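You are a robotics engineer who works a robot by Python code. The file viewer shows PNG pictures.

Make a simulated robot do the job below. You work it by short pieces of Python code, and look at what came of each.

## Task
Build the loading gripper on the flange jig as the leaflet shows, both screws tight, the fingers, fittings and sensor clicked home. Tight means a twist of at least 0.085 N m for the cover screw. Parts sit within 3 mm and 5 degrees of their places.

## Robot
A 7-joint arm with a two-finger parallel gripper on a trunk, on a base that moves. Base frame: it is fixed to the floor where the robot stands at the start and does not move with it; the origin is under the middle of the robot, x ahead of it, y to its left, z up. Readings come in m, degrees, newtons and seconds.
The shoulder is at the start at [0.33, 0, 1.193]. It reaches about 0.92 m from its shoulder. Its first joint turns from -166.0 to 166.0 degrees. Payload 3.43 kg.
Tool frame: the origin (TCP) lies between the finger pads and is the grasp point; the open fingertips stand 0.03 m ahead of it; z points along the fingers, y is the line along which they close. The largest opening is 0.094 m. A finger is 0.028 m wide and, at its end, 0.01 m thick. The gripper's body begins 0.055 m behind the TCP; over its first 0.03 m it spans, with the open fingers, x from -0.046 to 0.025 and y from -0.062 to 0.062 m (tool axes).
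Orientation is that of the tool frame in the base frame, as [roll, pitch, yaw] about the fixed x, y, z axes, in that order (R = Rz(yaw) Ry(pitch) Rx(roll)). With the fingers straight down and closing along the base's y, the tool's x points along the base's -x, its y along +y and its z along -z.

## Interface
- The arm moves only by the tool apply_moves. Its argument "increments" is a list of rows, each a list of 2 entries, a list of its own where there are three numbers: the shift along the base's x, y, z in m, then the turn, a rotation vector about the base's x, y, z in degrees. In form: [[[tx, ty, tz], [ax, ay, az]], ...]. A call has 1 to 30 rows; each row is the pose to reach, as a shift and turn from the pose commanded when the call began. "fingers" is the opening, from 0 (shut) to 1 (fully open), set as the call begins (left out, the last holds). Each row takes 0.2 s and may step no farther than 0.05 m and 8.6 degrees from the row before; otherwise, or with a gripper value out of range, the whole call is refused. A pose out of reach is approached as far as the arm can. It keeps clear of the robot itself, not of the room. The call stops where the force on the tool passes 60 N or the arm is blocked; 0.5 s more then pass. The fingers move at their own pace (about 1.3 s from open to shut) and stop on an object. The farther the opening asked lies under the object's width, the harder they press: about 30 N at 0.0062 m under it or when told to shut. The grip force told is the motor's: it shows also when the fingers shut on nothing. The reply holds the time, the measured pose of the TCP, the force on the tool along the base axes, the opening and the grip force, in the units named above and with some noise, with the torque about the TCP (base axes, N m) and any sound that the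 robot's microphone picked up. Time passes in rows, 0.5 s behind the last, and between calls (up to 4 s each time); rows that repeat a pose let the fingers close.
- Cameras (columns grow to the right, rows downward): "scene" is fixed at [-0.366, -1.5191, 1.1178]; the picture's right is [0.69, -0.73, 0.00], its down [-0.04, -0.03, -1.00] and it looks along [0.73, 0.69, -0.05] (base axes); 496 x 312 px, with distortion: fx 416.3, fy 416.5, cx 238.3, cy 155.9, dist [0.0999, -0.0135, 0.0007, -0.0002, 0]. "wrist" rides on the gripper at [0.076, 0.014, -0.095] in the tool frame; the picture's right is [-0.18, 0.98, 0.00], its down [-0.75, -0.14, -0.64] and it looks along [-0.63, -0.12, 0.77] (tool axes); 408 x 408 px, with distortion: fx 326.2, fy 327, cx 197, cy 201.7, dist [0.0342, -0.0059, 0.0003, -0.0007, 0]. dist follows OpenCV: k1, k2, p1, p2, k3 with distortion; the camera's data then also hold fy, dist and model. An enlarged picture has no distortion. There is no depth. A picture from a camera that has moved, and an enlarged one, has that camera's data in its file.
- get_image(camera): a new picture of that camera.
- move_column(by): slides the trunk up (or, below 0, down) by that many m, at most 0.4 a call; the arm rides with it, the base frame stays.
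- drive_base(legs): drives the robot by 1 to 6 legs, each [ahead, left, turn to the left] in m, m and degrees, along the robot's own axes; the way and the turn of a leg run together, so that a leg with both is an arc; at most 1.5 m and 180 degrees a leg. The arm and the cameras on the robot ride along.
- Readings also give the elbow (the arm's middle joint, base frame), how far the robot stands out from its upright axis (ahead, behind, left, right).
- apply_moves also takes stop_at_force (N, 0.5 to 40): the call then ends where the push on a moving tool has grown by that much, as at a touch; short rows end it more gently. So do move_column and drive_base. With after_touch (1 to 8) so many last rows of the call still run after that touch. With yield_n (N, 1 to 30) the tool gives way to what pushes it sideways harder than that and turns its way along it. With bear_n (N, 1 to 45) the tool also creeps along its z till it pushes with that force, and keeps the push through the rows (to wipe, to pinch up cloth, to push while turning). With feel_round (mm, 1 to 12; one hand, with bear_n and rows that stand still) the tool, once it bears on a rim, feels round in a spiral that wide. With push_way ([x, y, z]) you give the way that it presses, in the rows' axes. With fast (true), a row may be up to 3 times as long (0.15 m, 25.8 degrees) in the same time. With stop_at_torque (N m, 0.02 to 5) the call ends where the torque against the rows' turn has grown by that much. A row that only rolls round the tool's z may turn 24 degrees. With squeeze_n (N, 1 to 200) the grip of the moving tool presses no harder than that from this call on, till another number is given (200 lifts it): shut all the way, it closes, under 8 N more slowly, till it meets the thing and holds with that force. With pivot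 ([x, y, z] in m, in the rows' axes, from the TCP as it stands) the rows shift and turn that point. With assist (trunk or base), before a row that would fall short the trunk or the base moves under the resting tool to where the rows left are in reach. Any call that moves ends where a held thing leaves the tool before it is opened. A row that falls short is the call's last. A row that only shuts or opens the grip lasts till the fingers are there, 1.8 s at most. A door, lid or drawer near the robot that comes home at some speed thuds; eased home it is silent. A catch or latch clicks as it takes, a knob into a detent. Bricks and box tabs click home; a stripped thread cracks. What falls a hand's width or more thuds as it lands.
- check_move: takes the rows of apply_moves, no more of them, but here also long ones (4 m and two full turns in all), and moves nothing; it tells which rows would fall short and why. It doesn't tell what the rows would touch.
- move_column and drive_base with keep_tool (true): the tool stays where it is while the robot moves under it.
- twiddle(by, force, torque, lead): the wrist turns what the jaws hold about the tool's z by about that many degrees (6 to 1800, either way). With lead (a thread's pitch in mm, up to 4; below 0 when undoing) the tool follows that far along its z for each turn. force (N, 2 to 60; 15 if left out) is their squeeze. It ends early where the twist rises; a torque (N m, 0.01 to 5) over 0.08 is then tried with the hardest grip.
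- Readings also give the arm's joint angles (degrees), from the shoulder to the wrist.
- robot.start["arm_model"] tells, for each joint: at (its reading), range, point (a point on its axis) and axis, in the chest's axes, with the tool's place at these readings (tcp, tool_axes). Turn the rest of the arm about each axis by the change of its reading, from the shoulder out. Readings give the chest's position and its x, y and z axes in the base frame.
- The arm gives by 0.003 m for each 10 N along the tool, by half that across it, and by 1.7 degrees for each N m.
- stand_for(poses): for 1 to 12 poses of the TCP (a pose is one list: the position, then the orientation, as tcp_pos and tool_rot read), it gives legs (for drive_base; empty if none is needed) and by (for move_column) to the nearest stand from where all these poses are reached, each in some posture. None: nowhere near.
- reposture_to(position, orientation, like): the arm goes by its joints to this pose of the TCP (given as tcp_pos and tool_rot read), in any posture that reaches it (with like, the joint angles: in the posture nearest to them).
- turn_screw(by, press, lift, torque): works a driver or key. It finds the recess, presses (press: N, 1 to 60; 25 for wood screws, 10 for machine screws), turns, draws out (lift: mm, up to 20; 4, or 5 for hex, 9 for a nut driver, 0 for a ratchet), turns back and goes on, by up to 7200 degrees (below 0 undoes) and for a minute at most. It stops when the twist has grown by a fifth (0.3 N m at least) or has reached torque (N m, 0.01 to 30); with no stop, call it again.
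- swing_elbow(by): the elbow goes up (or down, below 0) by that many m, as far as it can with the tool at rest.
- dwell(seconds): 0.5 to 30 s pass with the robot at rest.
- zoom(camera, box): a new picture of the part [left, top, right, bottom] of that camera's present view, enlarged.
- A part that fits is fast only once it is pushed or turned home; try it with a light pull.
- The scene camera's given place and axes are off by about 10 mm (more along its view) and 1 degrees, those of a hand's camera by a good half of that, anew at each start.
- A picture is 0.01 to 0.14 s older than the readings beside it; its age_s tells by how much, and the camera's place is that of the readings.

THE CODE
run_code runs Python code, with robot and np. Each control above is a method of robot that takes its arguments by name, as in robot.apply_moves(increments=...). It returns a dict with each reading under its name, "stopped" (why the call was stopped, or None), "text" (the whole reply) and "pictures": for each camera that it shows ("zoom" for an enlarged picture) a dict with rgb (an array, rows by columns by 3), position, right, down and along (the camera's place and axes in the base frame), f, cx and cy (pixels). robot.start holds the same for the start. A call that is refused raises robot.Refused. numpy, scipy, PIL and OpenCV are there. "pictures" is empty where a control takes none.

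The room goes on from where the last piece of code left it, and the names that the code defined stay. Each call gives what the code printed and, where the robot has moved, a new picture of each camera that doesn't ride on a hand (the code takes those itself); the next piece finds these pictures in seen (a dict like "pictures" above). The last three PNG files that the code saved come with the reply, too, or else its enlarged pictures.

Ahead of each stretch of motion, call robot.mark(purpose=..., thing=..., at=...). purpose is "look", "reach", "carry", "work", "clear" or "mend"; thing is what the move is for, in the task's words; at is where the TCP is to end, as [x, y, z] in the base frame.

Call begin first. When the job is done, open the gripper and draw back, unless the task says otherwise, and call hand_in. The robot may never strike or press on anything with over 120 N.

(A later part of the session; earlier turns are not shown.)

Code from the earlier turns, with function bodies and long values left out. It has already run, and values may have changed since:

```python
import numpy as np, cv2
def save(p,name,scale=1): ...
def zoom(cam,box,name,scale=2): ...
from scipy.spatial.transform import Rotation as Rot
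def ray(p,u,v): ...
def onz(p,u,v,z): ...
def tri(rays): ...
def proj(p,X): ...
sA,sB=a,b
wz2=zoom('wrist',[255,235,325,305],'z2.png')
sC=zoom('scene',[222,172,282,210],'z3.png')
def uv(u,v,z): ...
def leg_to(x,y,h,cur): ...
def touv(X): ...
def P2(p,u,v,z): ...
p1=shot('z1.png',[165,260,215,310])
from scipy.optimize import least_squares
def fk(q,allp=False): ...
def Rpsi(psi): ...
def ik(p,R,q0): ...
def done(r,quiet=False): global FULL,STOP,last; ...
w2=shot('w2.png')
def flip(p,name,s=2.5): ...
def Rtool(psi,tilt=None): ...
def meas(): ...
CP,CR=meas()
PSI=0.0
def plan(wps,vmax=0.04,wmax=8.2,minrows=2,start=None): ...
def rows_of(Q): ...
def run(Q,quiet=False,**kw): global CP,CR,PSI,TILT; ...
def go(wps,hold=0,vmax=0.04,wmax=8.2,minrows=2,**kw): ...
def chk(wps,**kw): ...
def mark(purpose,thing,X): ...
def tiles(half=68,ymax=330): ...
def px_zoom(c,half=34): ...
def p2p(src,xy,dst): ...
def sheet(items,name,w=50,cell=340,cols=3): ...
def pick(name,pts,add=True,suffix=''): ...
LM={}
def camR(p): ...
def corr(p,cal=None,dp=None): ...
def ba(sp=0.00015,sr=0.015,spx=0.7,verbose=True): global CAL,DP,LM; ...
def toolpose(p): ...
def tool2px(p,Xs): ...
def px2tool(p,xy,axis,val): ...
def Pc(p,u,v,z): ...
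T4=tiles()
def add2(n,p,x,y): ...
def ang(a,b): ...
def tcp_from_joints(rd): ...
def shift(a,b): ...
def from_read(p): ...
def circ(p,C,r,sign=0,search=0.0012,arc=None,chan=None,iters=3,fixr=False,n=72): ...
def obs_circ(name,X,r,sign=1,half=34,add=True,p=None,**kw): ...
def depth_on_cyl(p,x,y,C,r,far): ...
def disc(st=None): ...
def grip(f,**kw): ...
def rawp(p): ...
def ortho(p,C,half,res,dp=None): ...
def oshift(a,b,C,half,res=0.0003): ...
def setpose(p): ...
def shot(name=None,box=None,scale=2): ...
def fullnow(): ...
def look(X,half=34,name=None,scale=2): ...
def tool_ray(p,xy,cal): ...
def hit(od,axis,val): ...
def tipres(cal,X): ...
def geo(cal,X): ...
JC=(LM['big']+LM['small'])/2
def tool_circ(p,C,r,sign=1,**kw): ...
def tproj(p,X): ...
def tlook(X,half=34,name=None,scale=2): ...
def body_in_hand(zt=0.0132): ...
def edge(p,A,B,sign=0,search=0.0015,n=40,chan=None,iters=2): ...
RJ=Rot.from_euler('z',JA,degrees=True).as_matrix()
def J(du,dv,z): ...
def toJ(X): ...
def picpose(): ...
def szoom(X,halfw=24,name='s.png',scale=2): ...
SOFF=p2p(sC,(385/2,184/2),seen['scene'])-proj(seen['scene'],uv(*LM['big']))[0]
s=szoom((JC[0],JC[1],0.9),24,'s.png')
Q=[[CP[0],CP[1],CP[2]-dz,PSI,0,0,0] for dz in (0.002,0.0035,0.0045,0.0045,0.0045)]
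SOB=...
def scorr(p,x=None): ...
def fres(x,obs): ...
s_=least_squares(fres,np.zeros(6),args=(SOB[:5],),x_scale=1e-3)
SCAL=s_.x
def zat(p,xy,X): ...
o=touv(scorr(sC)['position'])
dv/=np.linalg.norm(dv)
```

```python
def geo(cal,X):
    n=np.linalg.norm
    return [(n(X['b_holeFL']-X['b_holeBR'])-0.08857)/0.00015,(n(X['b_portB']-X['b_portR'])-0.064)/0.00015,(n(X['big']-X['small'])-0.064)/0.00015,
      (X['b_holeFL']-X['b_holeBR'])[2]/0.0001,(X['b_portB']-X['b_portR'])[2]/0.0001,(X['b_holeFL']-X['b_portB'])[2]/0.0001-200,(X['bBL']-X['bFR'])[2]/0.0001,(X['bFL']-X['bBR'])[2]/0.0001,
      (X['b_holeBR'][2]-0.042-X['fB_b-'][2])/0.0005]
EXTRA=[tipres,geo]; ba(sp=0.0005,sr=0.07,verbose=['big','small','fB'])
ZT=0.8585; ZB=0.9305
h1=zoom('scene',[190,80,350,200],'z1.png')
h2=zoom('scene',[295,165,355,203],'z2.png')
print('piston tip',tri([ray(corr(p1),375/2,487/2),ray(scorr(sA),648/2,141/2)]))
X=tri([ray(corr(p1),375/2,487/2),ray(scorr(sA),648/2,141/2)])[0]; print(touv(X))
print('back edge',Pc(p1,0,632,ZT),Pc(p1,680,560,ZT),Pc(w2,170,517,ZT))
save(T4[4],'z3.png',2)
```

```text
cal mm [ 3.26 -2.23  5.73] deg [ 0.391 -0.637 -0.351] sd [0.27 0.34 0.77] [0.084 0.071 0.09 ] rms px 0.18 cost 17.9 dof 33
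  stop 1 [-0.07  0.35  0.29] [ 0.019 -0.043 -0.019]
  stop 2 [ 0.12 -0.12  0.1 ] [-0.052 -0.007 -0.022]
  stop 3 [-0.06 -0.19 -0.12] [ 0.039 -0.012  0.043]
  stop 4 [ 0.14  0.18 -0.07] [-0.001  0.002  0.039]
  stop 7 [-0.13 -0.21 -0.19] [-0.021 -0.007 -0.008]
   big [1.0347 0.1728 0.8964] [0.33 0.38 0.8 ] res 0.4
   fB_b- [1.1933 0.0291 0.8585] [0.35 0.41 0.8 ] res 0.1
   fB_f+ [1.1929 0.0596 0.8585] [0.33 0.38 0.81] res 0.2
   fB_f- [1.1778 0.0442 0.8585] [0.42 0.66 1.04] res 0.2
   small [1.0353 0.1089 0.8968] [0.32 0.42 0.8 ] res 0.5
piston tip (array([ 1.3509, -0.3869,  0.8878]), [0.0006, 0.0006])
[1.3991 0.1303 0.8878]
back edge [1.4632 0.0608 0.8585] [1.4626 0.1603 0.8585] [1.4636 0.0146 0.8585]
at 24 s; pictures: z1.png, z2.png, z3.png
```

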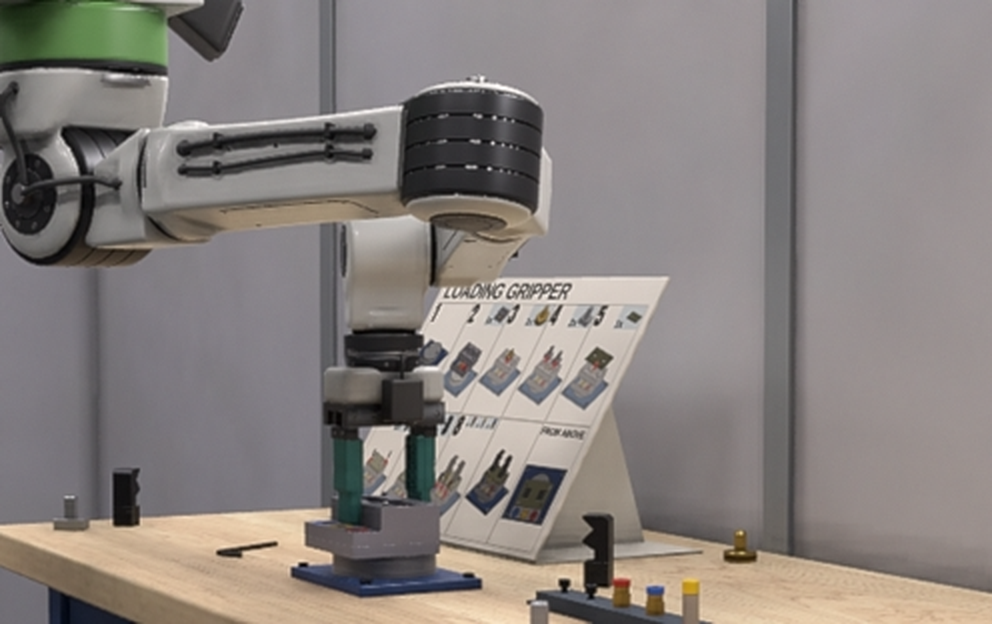

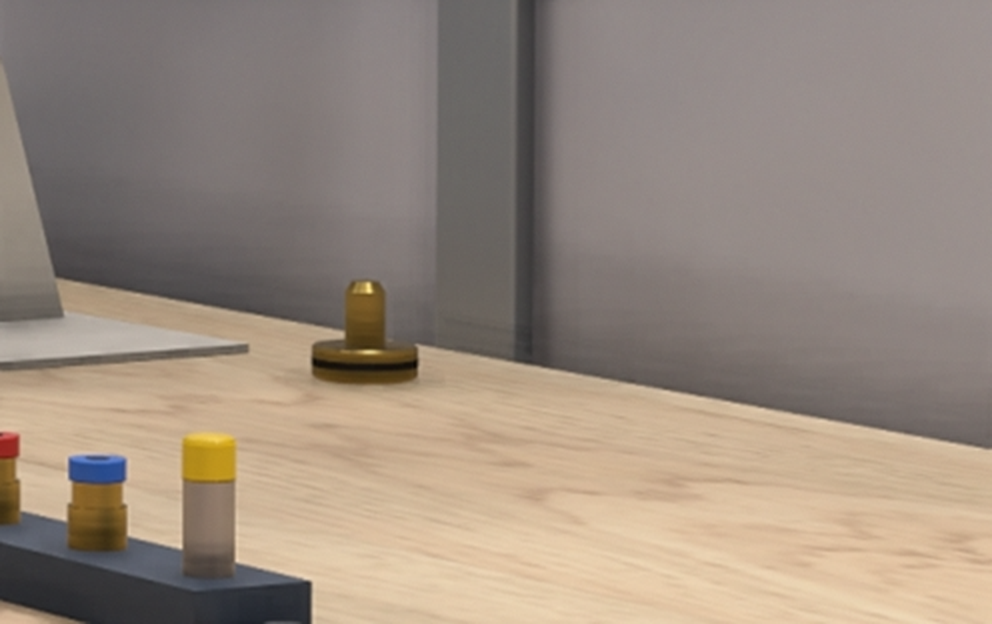

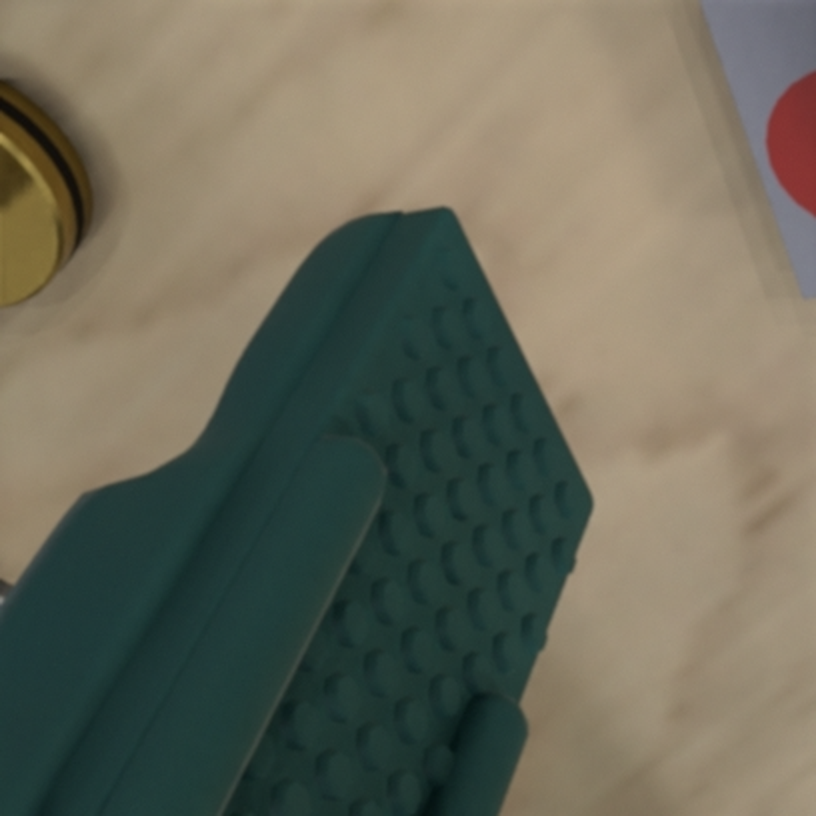

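```python
mark('clear','gripper body',(CP[0],CP[1],0.99))
run([[CP[0],CP[1],0.9425,PSI,0,0,0]]*2,fingers=0.76)
for n,X,r in [('B_holeFL',J(-0.019,0.04,ZB),0.0032),('B_holeBR',J(0.019,-0.04,ZB),0.0032),('B_portB',J(-0.042,0.032,ZB-0.02),0.0042),('B_portR',J(-0.042,-0.032,ZB-0.02),0.0042)]: obs_circ(n,X,r,search=0.002)
PIS=np.array([1.3991,0.1303,0.888])
wp=[(CP[0]+0.004,CP[1]-0.001,0.99,PSI-3),(1.2,0.085,1.005,-165),(1.35,0.085,0.99,-235),(PIS[0]-0.002,PIS[1]-0.006,0.955,-250)]
chk(wp)
```

```text
[stop 12] t=24.4 uvz=[1.0359 0.1423 0.9431] rot=[-179.9, 0.1, 69.3] psi=-89.4 F=[-0.9, -0.6, 0.1] T=[0.0, -0.01, -0.02] gap=0.0718 grip=0.0
   q=[65.4, 93.8, -100.8, 136.0, -95.2, 79.8, -19.8] elbow=[ 0.9548 -0.1726  1.2086] stopped=None
   >> joints allow a turn about the tool's z of: [190.0, -150.0]
   meas-cmd mm [-0.9  0.5  0.6] deg [-0.1   0.1  -0.04] rows 2
  B_holeFL: [1.0159 0.1814 0.9305] d=[0.27 0.7 ] r=3.21 e=0.007
  B_holeBR: [1.0547 0.102  0.9305] d=[0.3  0.94] r=3.18 e=0.014
  B_portB: [0.9929 0.1732 0.9105] d=[0.23 0.71] r=4.22 e=0.014
  B_portR: [0.9937 0.1092 0.9105] d=[0.32 0.79] r=4.19 e=0.012
23 rows: every row is in reach
at 24 s; pictures: scene, 170_zoom.png, 171_zoom.png, 172_zoom.png
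```

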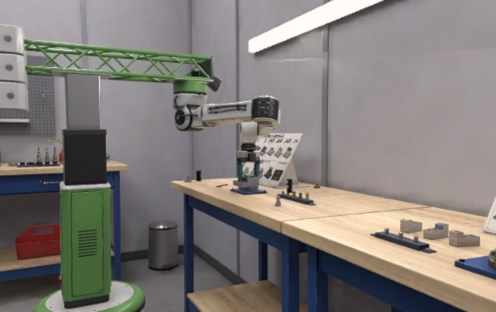

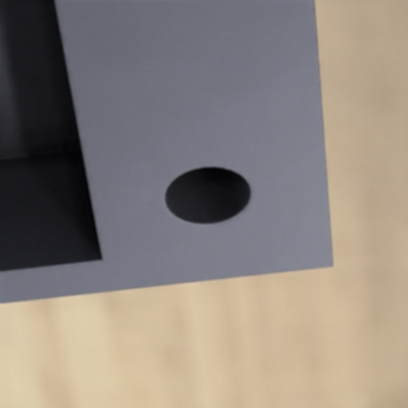

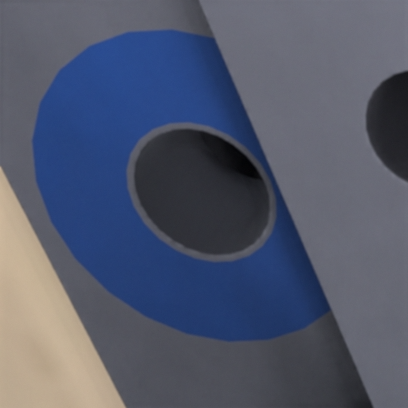

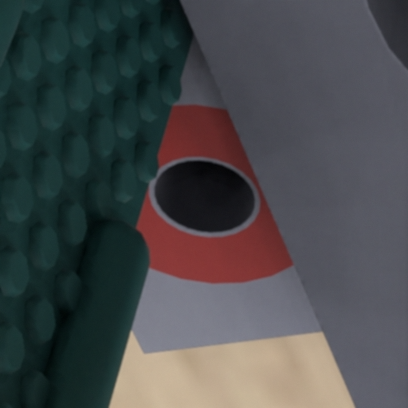

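```python
mark('reach','piston',(PIS[0],PIS[1],0.91))
go(wp,hold=1)
w9=shot('w9.png'); print(disc())
pz=look((PIS[0],PIS[1],0.875),half=55,name='z1.png')
s=zoom('scene',[250,90,370,200],'z2.png')
```

```text
[stop 13] t=30.1 uvz=[1.3967 0.1249 0.9562] rot=[179.8, 0.0, -91.1] psi=-249.8 F=[-0.1, 0.0, 0.9] T=[0.02, -0.03, 0.02] gap=0.0718 grip=0.0
   q=[31.7, 94.0, -105.2, 53.7, -77.6, 80.5, 90.1] elbow=[ 1.1007 -0.0181  1.2111] stopped=None
   >> joints allow a turn about the tool's z of: [80.0, -260.0]
   meas-cmd mm [-0.4  0.6  1.2] deg [-0.07  0.19  0.2 ] rows 24
(array([-0.9, -0.9, -0.3]), array([ 0.01, -0.08, -0.05]))
at 30 s; pictures: scene, w9.png, z1.png, z2.png
```

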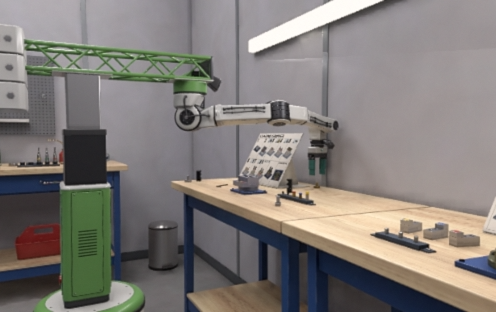

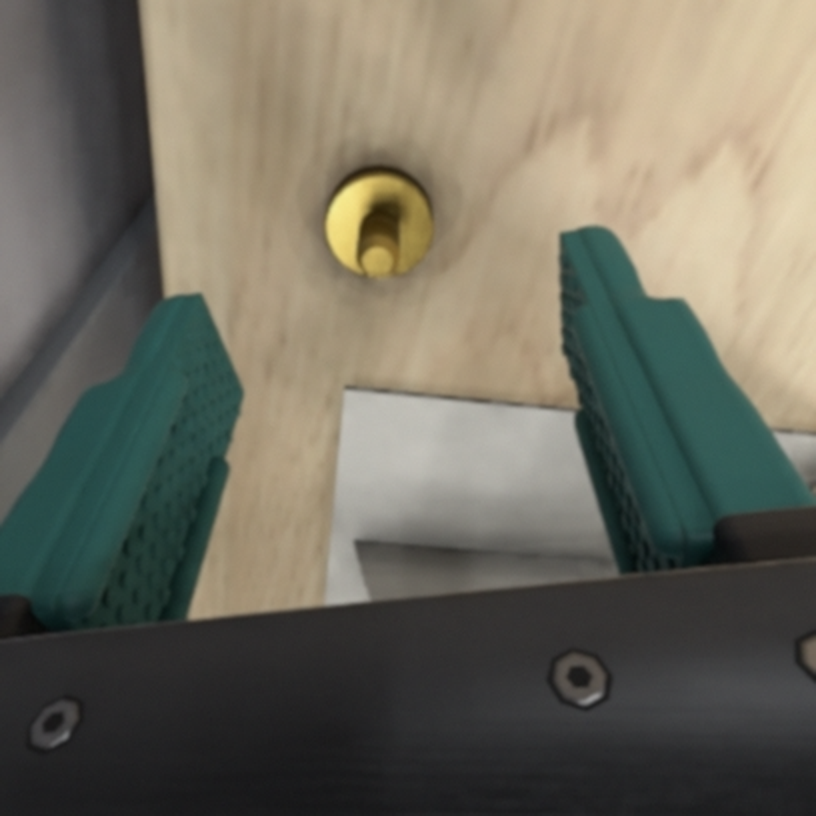

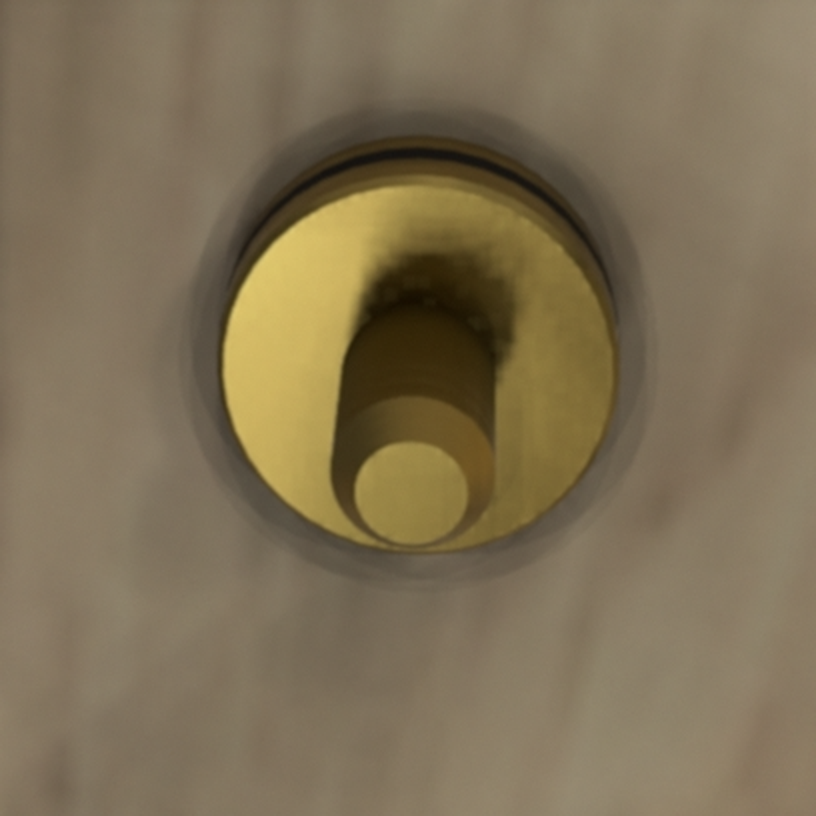

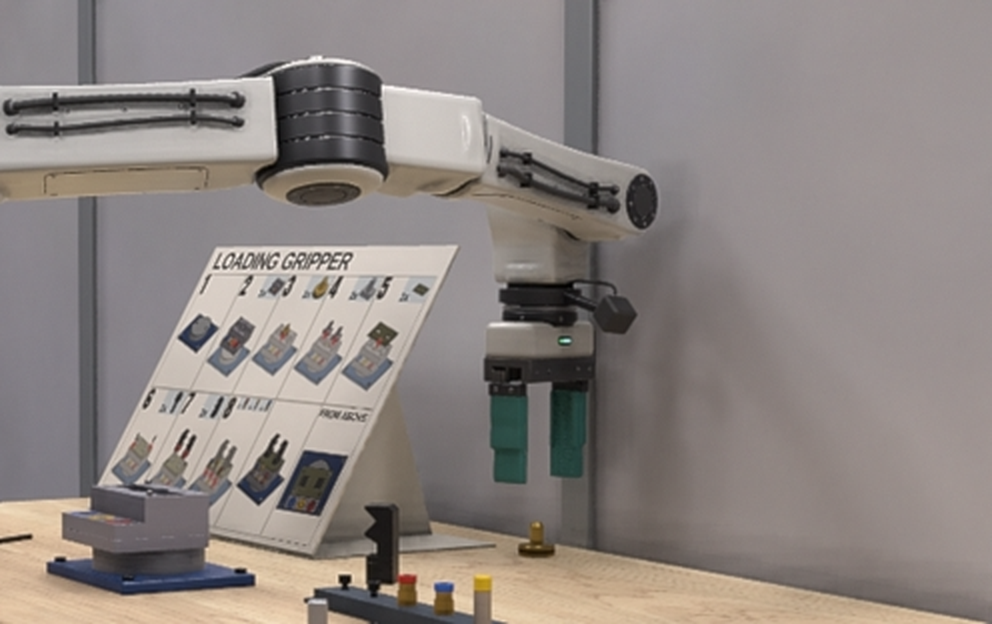

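```python
X,e=tri([ray(corr(p1),375/2-.25,487/2-.25),ray(corr(pz),411/2-.25,494/2-.25),ray(scorr(h2),365/2-.25,282/2-.25)]); X=touv(X); print(X,e)
for z in (0.8875,0.8885): print(z,circ(pz,Pc(pz,411,494,z),0.0041,-1,search=0.001))
for z in (0.8675,0.8685): print(z,circ(pz,Pc(pz,419,368,z),0.0153,-1,search=0.001))
print('heights',[zat(h2,q,X) for q in [(365,282),(365,292),(365,347),(365,378)]])
```

```text
[1.3985 0.1305 0.8881] [0.0005, 0.0002, 0.0005]
0.8875 (array([1.3984, 0.1309, 0.8875]), np.float64(0.0040398175388594556), np.float64(7.734960337970764e-06))
0.8885 (array([1.3985, 0.1304, 0.8885]), np.float64(0.004014136728010768), np.float64(7.685927993635635e-06))
0.8675 (array([1.3984, 0.1313, 0.8675]), np.float64(0.015141234854404769), np.float64(1.4791892421713247e-05))
0.8685 (array([1.3985, 0.1309, 0.8685]), np.float64(0.015055839295341773), np.float64(1.4709110378630726e-05))
heights [(np.float64(0.8884), 0.43), (np.float64(0.8854), 0.45), (np.float64(0.869), 0.57), (np.float64(0.8598), 0.63)]
at 30 s; pictures: none, as the robot has not moved
```

```python
def aim(X): return CP+np.array(X[:3])-picpose()[0]
T=aim((1.3985,0.1306,0.9085))
mark('reach','piston',T)
go([(T[0],T[1],0.93,PSI),(T[0],T[1],T[2],PSI)],vmax=0.02,fingers=0.3)
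print(picpose()[0])
grip(0.0)
w10=shot('w10.png'); print(picpose()[0])
```

```text
[stop 14] t=31.4 uvz=[1.4007 0.1301 0.9073] rot=[179.7, 0.0, -91.1] psi=-249.8 F=[0.2, 0.0, -0.4] T=[-0.02, 0.01, 0.0] gap=0.0279 grip=0.0
   q=[29.9, 89.9, -106.9, 50.8, -79.2, 77.2, 89.5] elbow=[ 1.1078 -0.0051  1.1805] stopped=None
   >> joints allow a turn about the tool's z of: [80.0, -260.0]
   meas-cmd mm [ 1.4 -0.4 -0.1] deg [-0.1   0.28  0.2 ] rows 5
[1.3995 0.1296 0.9074]
[stop 15] t=32.6 uvz=[1.3986 0.1308 0.909 ] rot=[179.7, 0.0, -91.1] psi=-249.8 F=[0.2, 0.3, 0.1] T=[0.02, 0.01, 0.03] gap=0.0109 grip=29.7
   q=[30.0, 89.9, -106.9, 51.0, -79.3, 77.2, 89.6] elbow=[ 1.1078 -0.0051  1.1805] stopped=None
   >> mean force: [-0.09, -0.13, 0.2]
   >> joints allow a turn about the tool's z of: [80.0, -260.0]
   meas-cmd mm [-0.7  0.3  1.6] deg [-0.1   0.28  0.2 ] rows 1
[1.3982 0.1299 0.9083]
at 33 s; pictures: scene, w10.png
```

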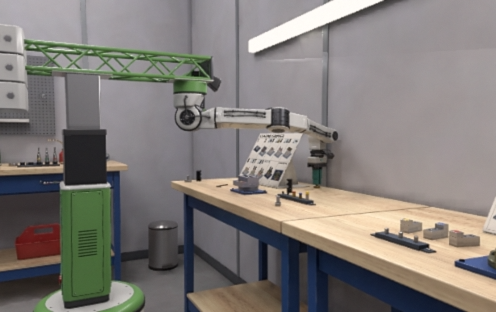

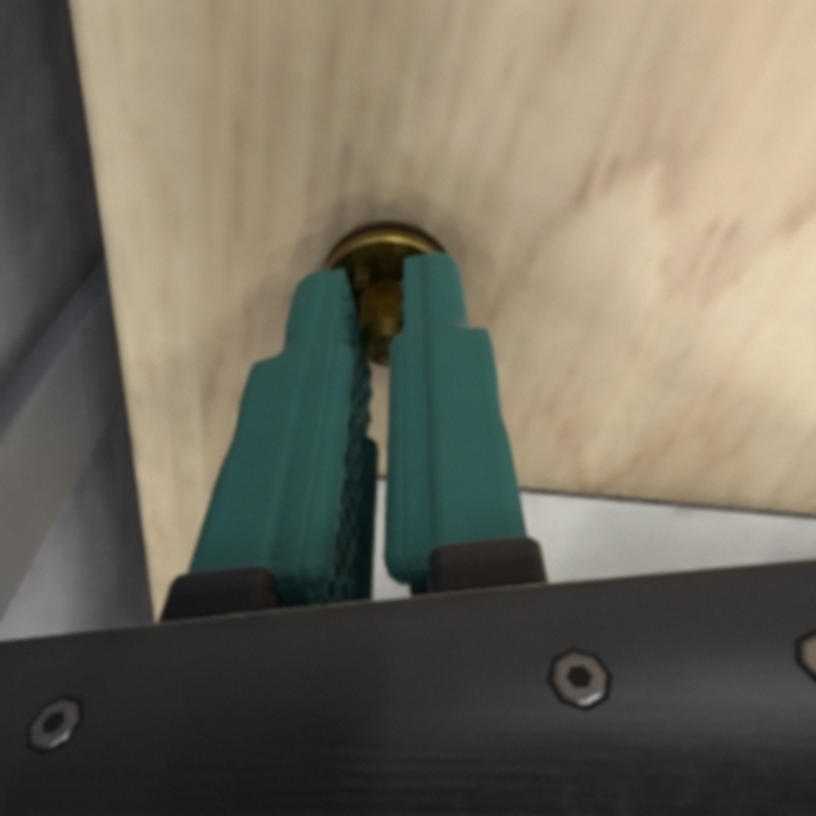

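```python
pz2=tlook((0.008,0,0.04),40,'z1.png')
print(tool_circ(pz2,(0,0,0.0398),0.0151,-1,search=0.0012,arc=(-50,50),fixr=True))
q=corr(wz2)
for nm,pts,z in [('jawA base top',[(311,314),(473,224),(538,277),(374,365)],ZT+0.012),('jawA base bottom',[(298,267),(462,177)],ZT),('post top',[(403,403),(464,373),(501,404),(444,434)],ZT+0.037),('fingA bottom',[(252,471),(360,430),(411,490)],ZT)]:
    P=np.array([Pc(wz2,*c,z) for c in pts]); d=np.diff(P,axis=0); print(nm,P.mean(0),np.round(np.degrees(np.arctan2(d[:,1],d[:,0])),1),np.round(np.linalg.norm(d,axis=1)*1000,1))
jb=zoom('scene',[268,192,288,212],'z2.png')
ja=zoom('scene',[178,166,208,186],'z3.png')
```

```text
(array([0.0009, 0.0002, 0.0398]), 0.0151, np.float64(2.8517907392665758e-05))
jawA base top [0.915  0.6591 0.8705] [145.8  56.2 -34.6] [33.2 19.1 33.6]
jawA base bottom [0.9111 0.6521 0.8585] [144.9] [33.9]
post top [0.9131 0.658  0.8955] [143.   54.7 -34.3] [11.7 11.  11.3]
fingA bottom [0.9757 0.669  0.8585] [135.   46.2] [21.6 21.4]
at 33 s; pictures: z1.png, z2.png, z3.png
```

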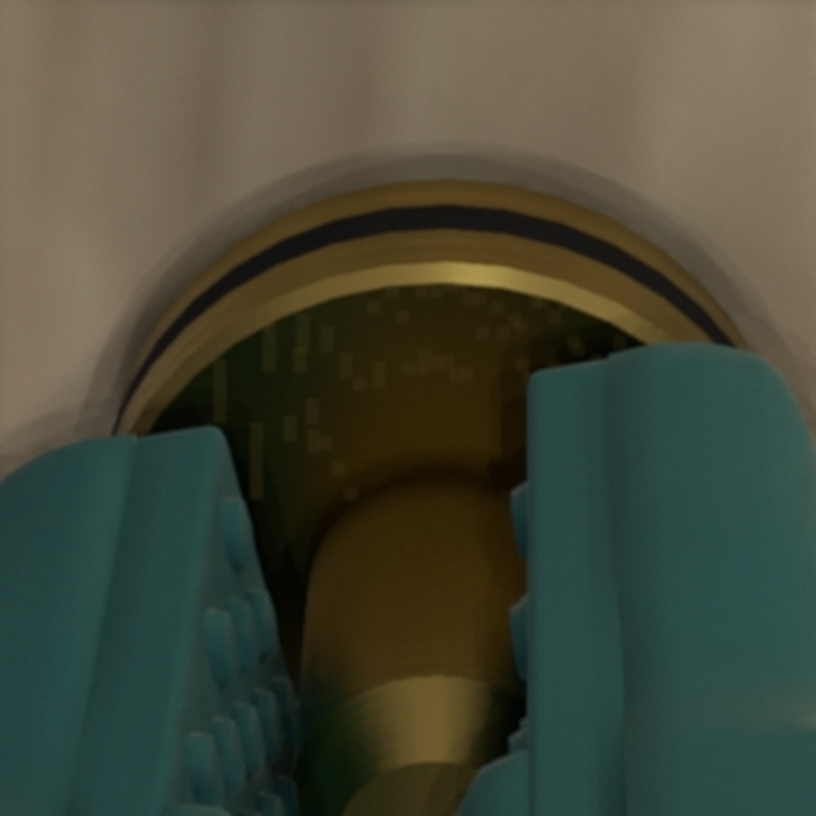

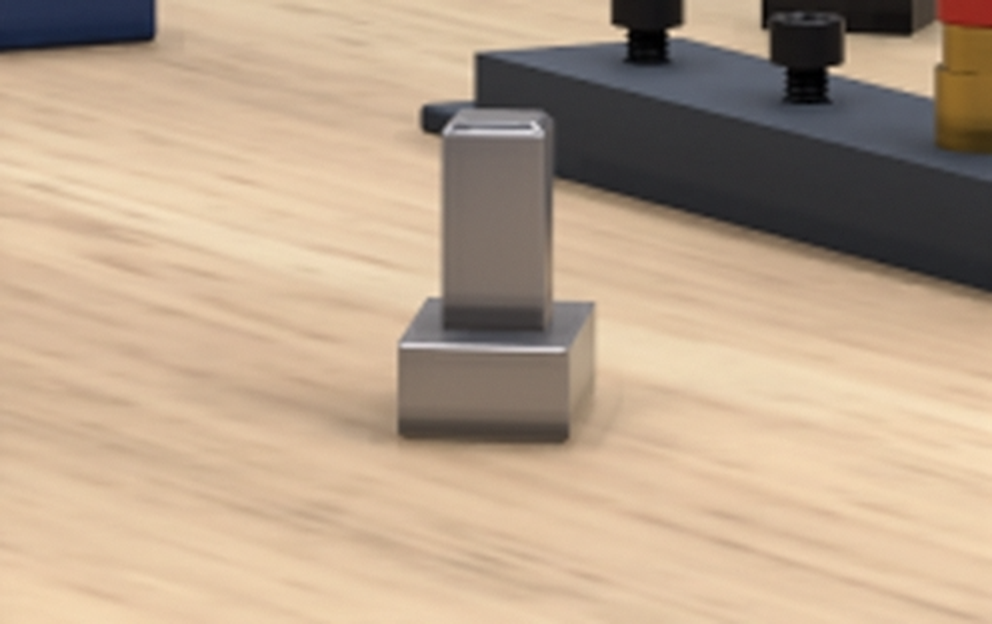

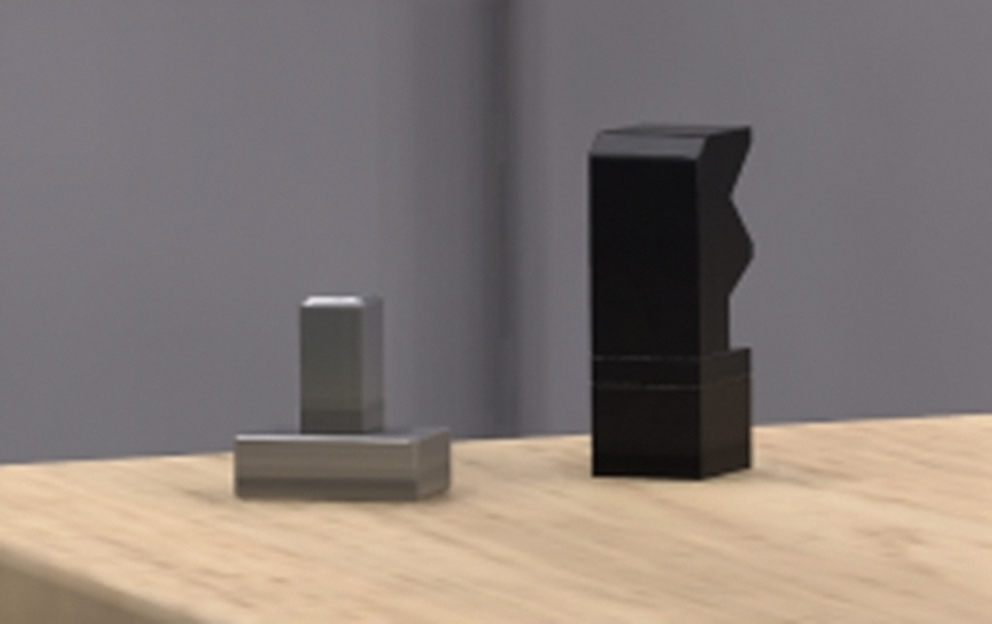

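```python
BC=np.array([1.0353,0.1414,ZB])
wp=[(CP[0]-0.006,CP[1]-0.008,0.96,-249),(1.32,0.095,1.0,-232),(1.15,0.11,1.015,-180),(BC[0]+0.0005,BC[1],0.990,-150)]
mark('carry','piston',(BC[0],BC[1],0.962))
go(wp,hold=2,vmax=0.036)
w11=shot('w11.png'); print(disc())
pz3=tlook((0.008,0,0.045),45,'z1.png')
```

```text
[stop 16] t=36.4 uvz=[1.0355 0.1415 0.9909] rot=[-179.9, 0.1, 8.6] psi=-150.1 F=[-0.2, 0.0, 0.0] T=[-0.02, -0.01, -0.02] gap=0.0109 grip=30.1
   q=[66.5, 100.3, -95.4, 136.6, -86.6, 78.9, 39.3] elbow=[ 0.9464 -0.1709  1.256 ] stopped=None
   >> mean force: [0.09, 0.35, -1.12]
   >> joints allow a turn about the tool's z of: [130.0, -210.0]
   meas-cmd mm [-0.3  0.1  0.9] deg [ 0.04  0.14 -0.1 ] rows 18
(array([-0.3, -1.3, -0.6]), array([-0.06,  0.02, -0.01]))
at 36 s; pictures: scene, w11.png, z1.png
```

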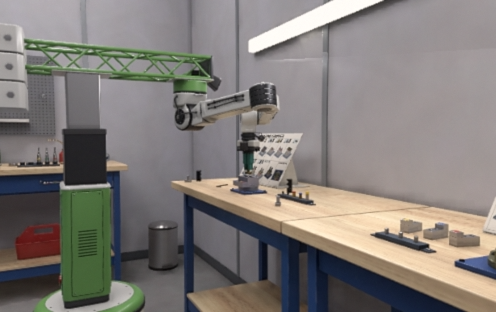

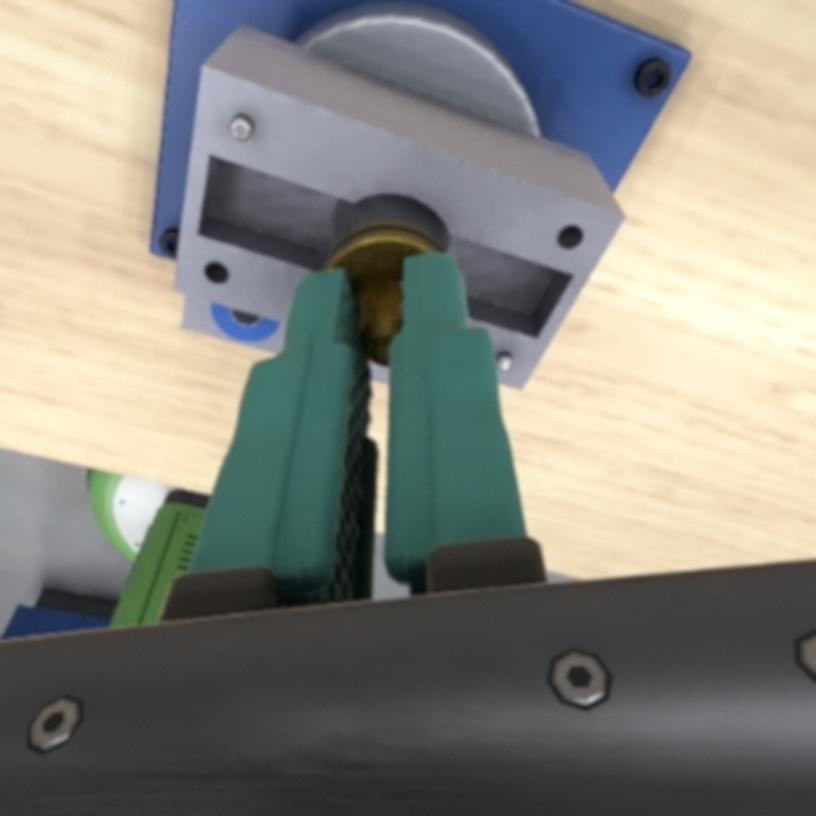

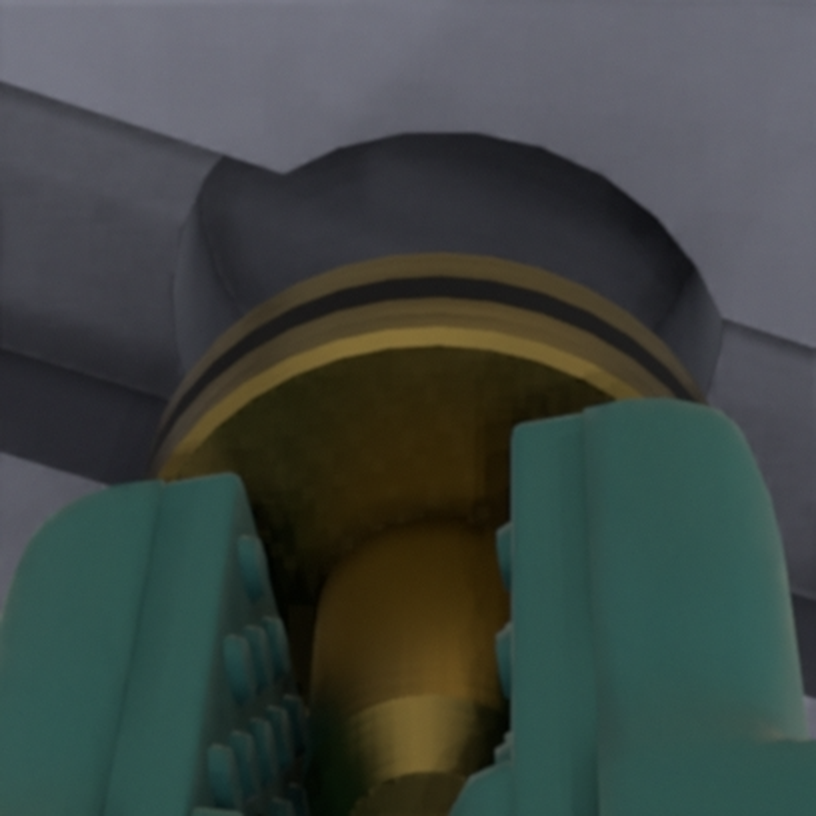

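```python
def body_now(zb=None,names=('B_holeFL','B_holeBR'),add=True):
    zb=ZB if zb is None else zb
    off={'B_holeFL':(-0.019,0.04,0,0.0032),'B_holeBR':(0.019,-0.04,0,0.0032),'B_portB':(-0.042,0.032,-0.02,0.0042),'B_portR':(-0.042,-0.032,-0.02,0.0042),'B_portY':(-0.042,0,-0.02,0.0042)}
    cs=[]
    for n in names:
        o=off[n]; X=np.r_[BC[:2],zb]+RJ@np.array(o[:3]); it,C=obs_circ(n,X,o[3],search=0.002,add=add); cs.append(C-RJ@np.array(o[:3]))
    c=np.mean(cs,0); print('  body centre here',c,'spread',np.round((np.array(cs)-c)[:,:2]*1000,2).tolist()); return c
bc=body_now()
obs_circ('bBR',LM['bBR'],0.0049,1,search=0.001,add=False,arc=(120,260),fixr=True)
pc=tool_circ(pz3,(0,0,0.0398),0.0151,1,search=0.0008,arc=(-50,50),fixr=True); print(pc)
print(tool_circ(pz3,(0,0,0.0398),0.0151,1,search=0.0008,arc=(-50,50)))
print('bore',circ(pz3,bc,0.016,1,search=0.001,arc=(-45,45),fixr=True))
t,Rt=picpose(); pw=t+Rt@np.array([pc[0][0],pc[0][1],0.0498]); print('piston bottom',pw,'delta',(bc-pw)*1000)
```

```text
B_holeFL: [1.0158 0.1807 0.9305] d=[-0.13 -0.56] r=3.20 e=0.011
  B_holeBR: [1.0544 0.1011 0.9305] d=[-0.3 -0.5] r=3.19 e=0.011
  body centre here [1.0351 0.1409 0.9305] spread [[0.08, -0.03], [-0.08, 0.03]]
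  bBR: [1.0844 0.0785 0.8724] d=[-0.21  0.28] r=4.90 e=0.037
(array([0.0002, 0.    , 0.0398]), 0.0151, np.float64(3.9753623240430764e-05))
(array([-0.0002,  0.0001,  0.0398]), np.float64(0.015524629626866359), np.float64(3.068133345589817e-05))
bore (array([1.035 , 0.1409, 0.9305]), 0.016, np.float64(2.4116483976452723e-05))
piston bottom [1.0355 0.141  0.9408] delta [ -0.3861  -0.0785 -10.305 ]
at 36 s; pictures: 192_zoom.png, 193_zoom.png, 194_zoom.png
```

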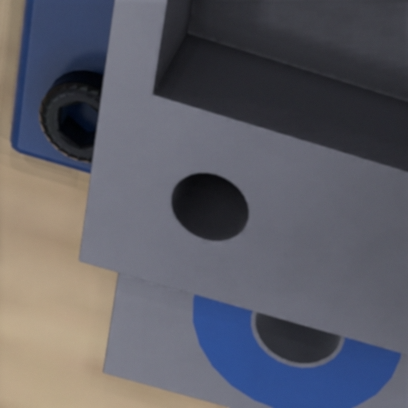

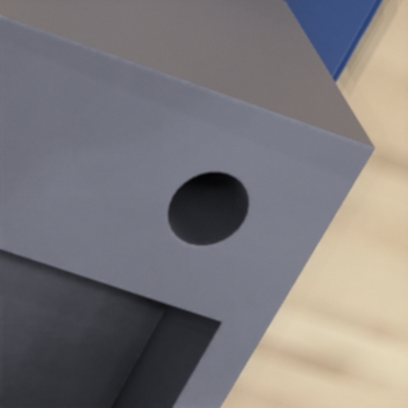

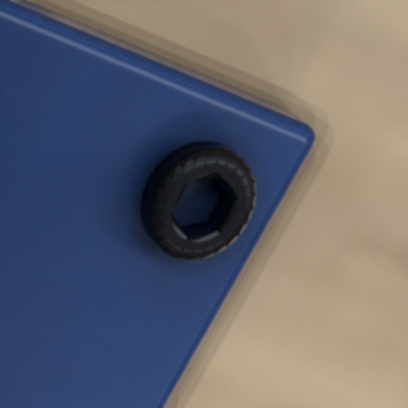

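```python
_run=run
def run(Q,quiet=False,**kw):
    global CP
    p0=CP.copy(); m0=meas()[0]
    r=_run(Q,quiet,**kw)
    if r['stopped']:
        CP[2]=meas()[0][2]-np.clip(m0[2]-p0[2],-0.001,0.001)
    return r
def down(x,y,zs,psi=None,**kw):
    return run([[x,y,z,PSI if psi is None else psi,0,0,0] for z in zs],**kw)
dz=CP[2]-t[2]
mark('carry','piston',(CP[0],CP[1],0.9612))
r=down(CP[0]-0.0004,CP[1]-0.0001,np.array([0.986,0.982,0.979,0.975,0.970,0.965,0.962,0.9612])+dz,stop_at_force=5)
print(picpose()[0])
```

```text
[stop 17] t=38.2 uvz=[1.0356 0.1411 0.9623] rot=[-179.9, 0.1, 8.5] psi=-150.2 F=[0.3, -0.2, 0.8] T=[-0.02, -0.06, 0.02] gap=0.0109 grip=30.1
   q=[65.6, 98.0, -98.9, 136.5, -90.8, 78.1, 40.3] elbow=[ 0.9522 -0.1707  1.2369] stopped=None
   >> joints allow a turn about the tool's z of: [130.0, -210.0]
   meas-cmd mm [ 0.2 -0.2  1.7] deg [ 0.04  0.14 -0.2 ] rows 8
[1.0353 0.1408 0.9627]
at 38 s; pictures: scene
```

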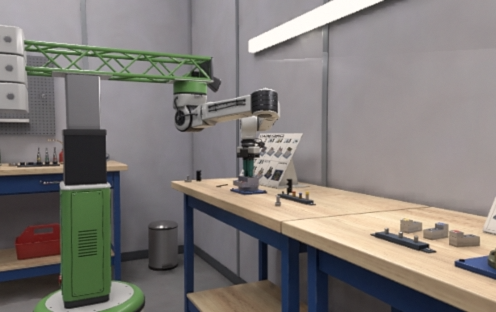

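```python
s=szoom((JC[0],JC[1],0.925),20,'s.png')
w12=shot('w12.png')
bc=body_now(add=False)
```

```text
B_holeFL: [1.0148 0.1807 0.9305] d=[-1.15 -0.54] r=3.24 e=0.008
  B_holeBR: [1.0537 0.1005 0.9305] d=[-0.97 -1.11] r=3.22 e=0.010
  body centre here [1.0342 0.1406 0.9305] spread [[-0.09, 0.28], [0.09, -0.28]]
at 38 s; pictures: s.png, w12.png
```

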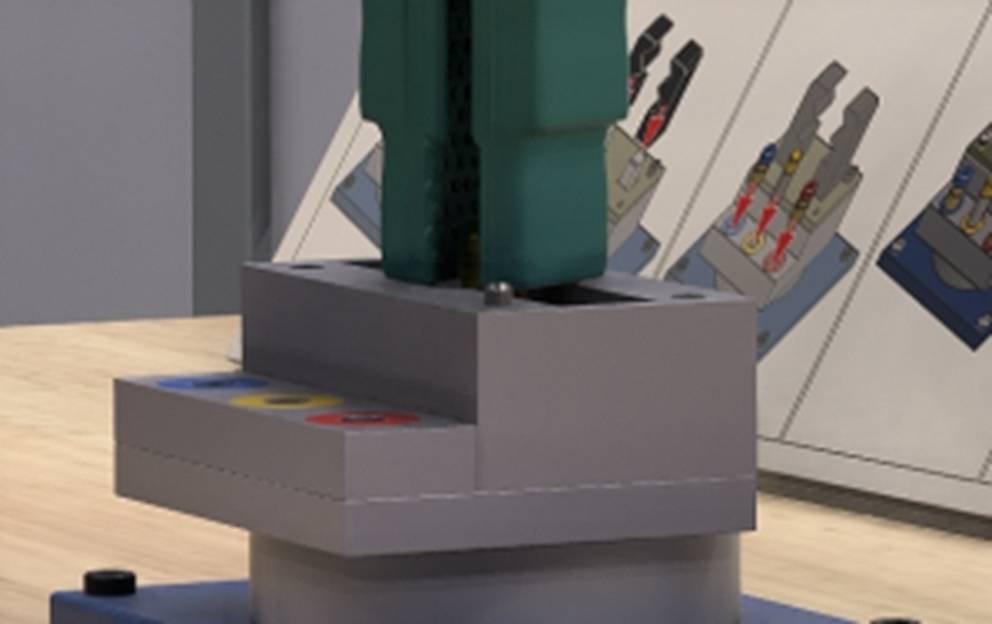

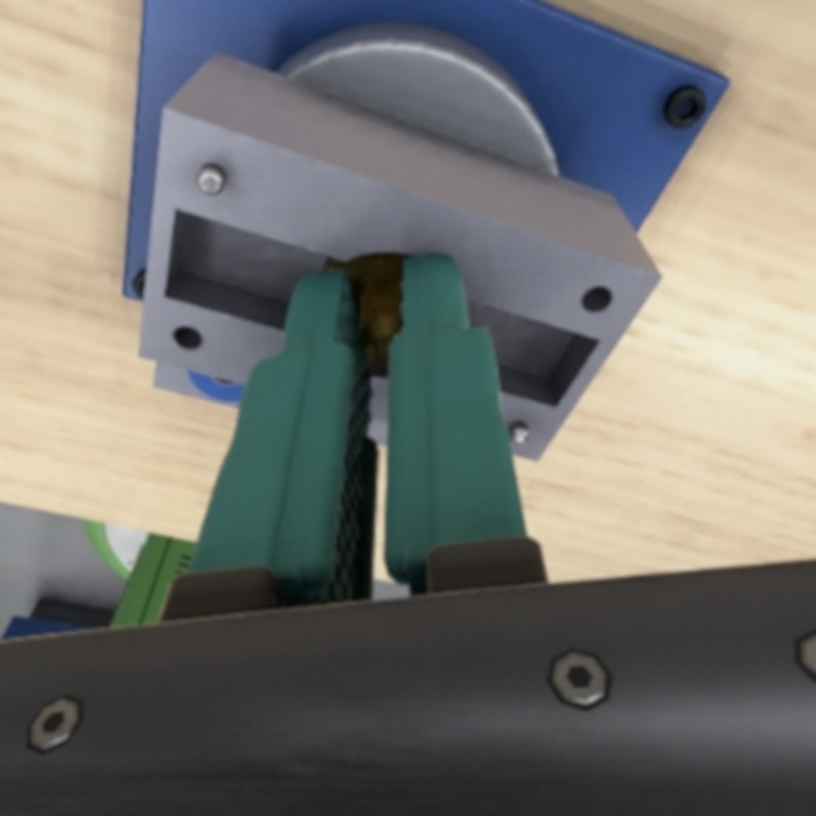

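```python
mark('clear','piston',(CP[0],CP[1],0.99))
run([[CP[0],CP[1],CP[2]+0.001,PSI,0,0,0]]*3,fingers=0.36)
pz4=look((BC[0],BC[1],ZB),45,'z1.png')
s=szoom((JC[0],JC[1],0.925),20,'s.png')
o,d=ray(scorr(jb),484/2,441/2); o=touv(o);d=touv(d); print('jawB near bottom',o+d*(ZT-o[2])/d[2],np.degrees(np.arctan2(d[1],d[0])))
for c in [(399,349),(570,349),(595,302),(428,299)]: print(touv(onz(scorr(jb),c[0]/2,c[1]/2,ZT+0.0112)))
```

```text
[stop 18] t=39.1 uvz=[1.0357 0.1415 0.9624] rot=[180.0, 0.1, 8.6] psi=-150.1 F=[0.1, -0.1, 0.6] T=[0.01, -0.01, -0.02] gap=0.034 grip=0.0
   q=[65.6, 98.1, -98.8, 136.6, -90.7, 78.1, 40.5] elbow=[ 0.9522 -0.1707  1.2369] stopped=None
   >> mean force: [0.4, -0.25, -0.2]
   >> joints allow a turn about the tool's z of: [130.0, -210.0]
   meas-cmd mm [0.3 0.2 0.8] deg [-0.05  0.09 -0.1 ] rows 3
jawB near bottom [ 0.9683 -0.2416  0.8585] 60.14194852459657
[ 0.9579 -0.2398  0.8697]
[ 0.9759 -0.2481  0.8697]
[ 0.9961 -0.2193  0.8697]
[ 0.9793 -0.209   0.8697]
at 39 s; pictures: scene, z1.png, s.png
```

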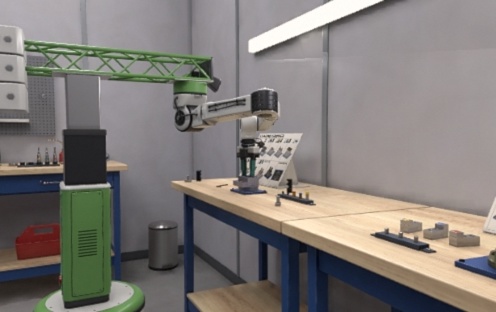

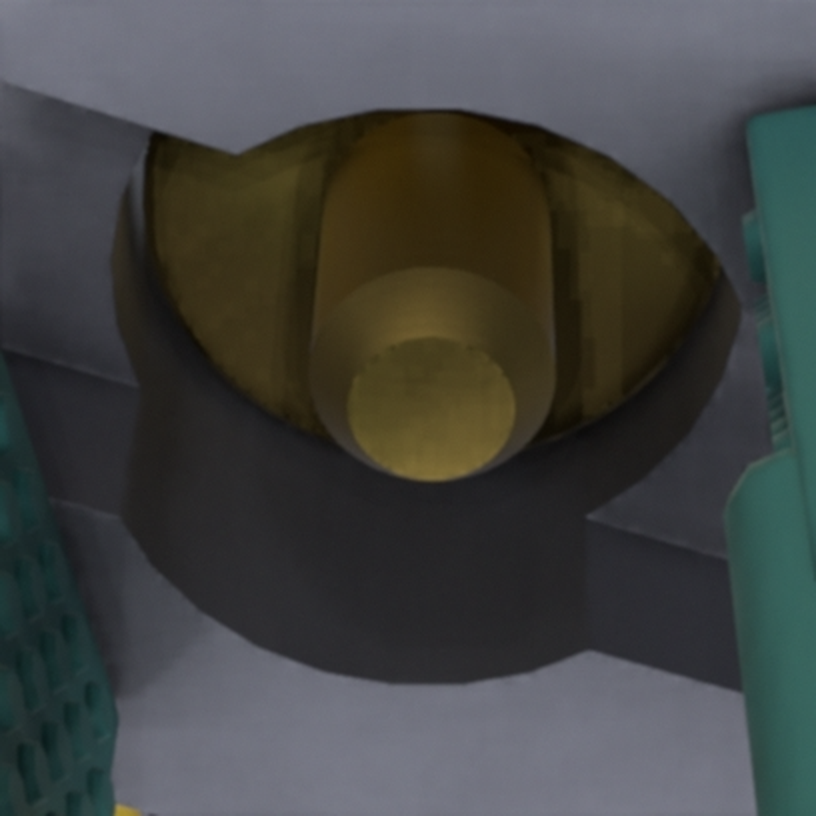

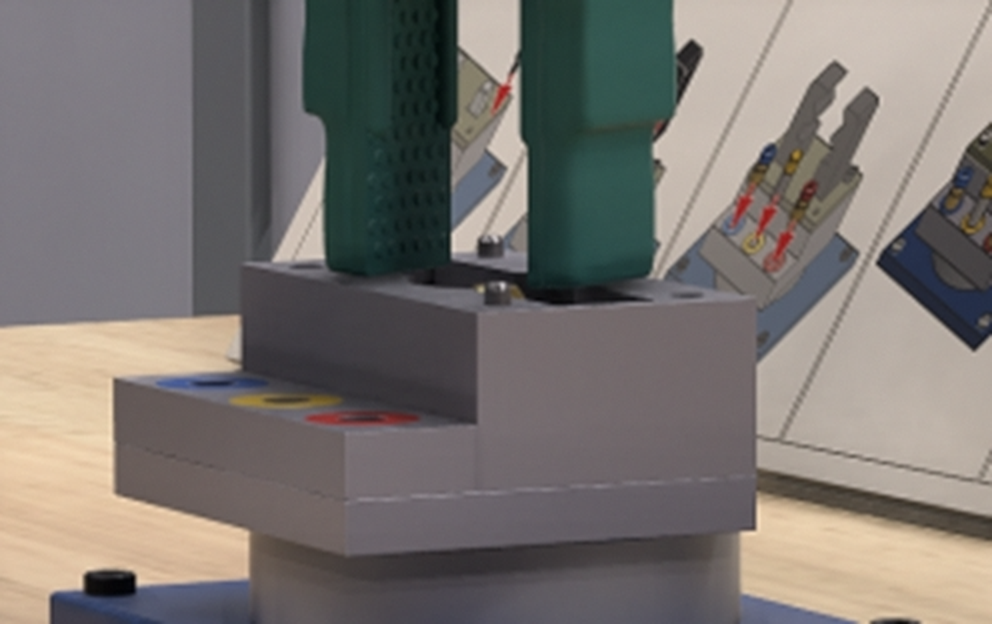

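```python
print(circ(pz4,(BC[0],BC[1],ZB-0.001),0.004,-1,search=0.002)[0], circ(pz4,BC,0.016,1,search=0.0015,arc=(-30,40),fixr=True)[0])
JB=np.array([0.977,-0.229,0.8945])
wp=[(CP[0]-0.002,CP[1]-0.008,0.99,-149),(1.01,-0.05,1.0,-137),(JB[0],JB[1]+0.001,0.945,-125)]
mark('reach','right jaw',(JB[0],JB[1],0.908))
go(wp,hold=2,fingers=0.42)
w13=shot('w13.png')
jz=look((JB[0],JB[1],0.878),50,'z1.png')
```

```text
[1.0349 0.1401 0.9295] [1.035  0.1405 0.9305]
[stop 19] t=42.4 uvz=[ 0.9758 -0.2286  0.9448] rot=[179.7, -0.1, 33.7] psi=-125.0 F=[0.9, 0.1, 0.0] T=[-0.01, 0.0, 0.02] gap=0.0398 grip=0.1
   q=[113.8, 93.5, -99.3, 105.2, -89.0, 79.9, -64.0] elbow=[ 0.6529 -0.2048  1.2046] stopped=None
   >> mean force: [-0.08, -0.16, 0.11]
   >> joints allow a turn about the tool's z of: [240.0, -100.0]
   meas-cmd mm [-1.2 -0.6 -0.2] deg [-0.09 -0.3  -0.  ] rows 15
at 42 s; pictures: scene, w13.png, z1.png
```

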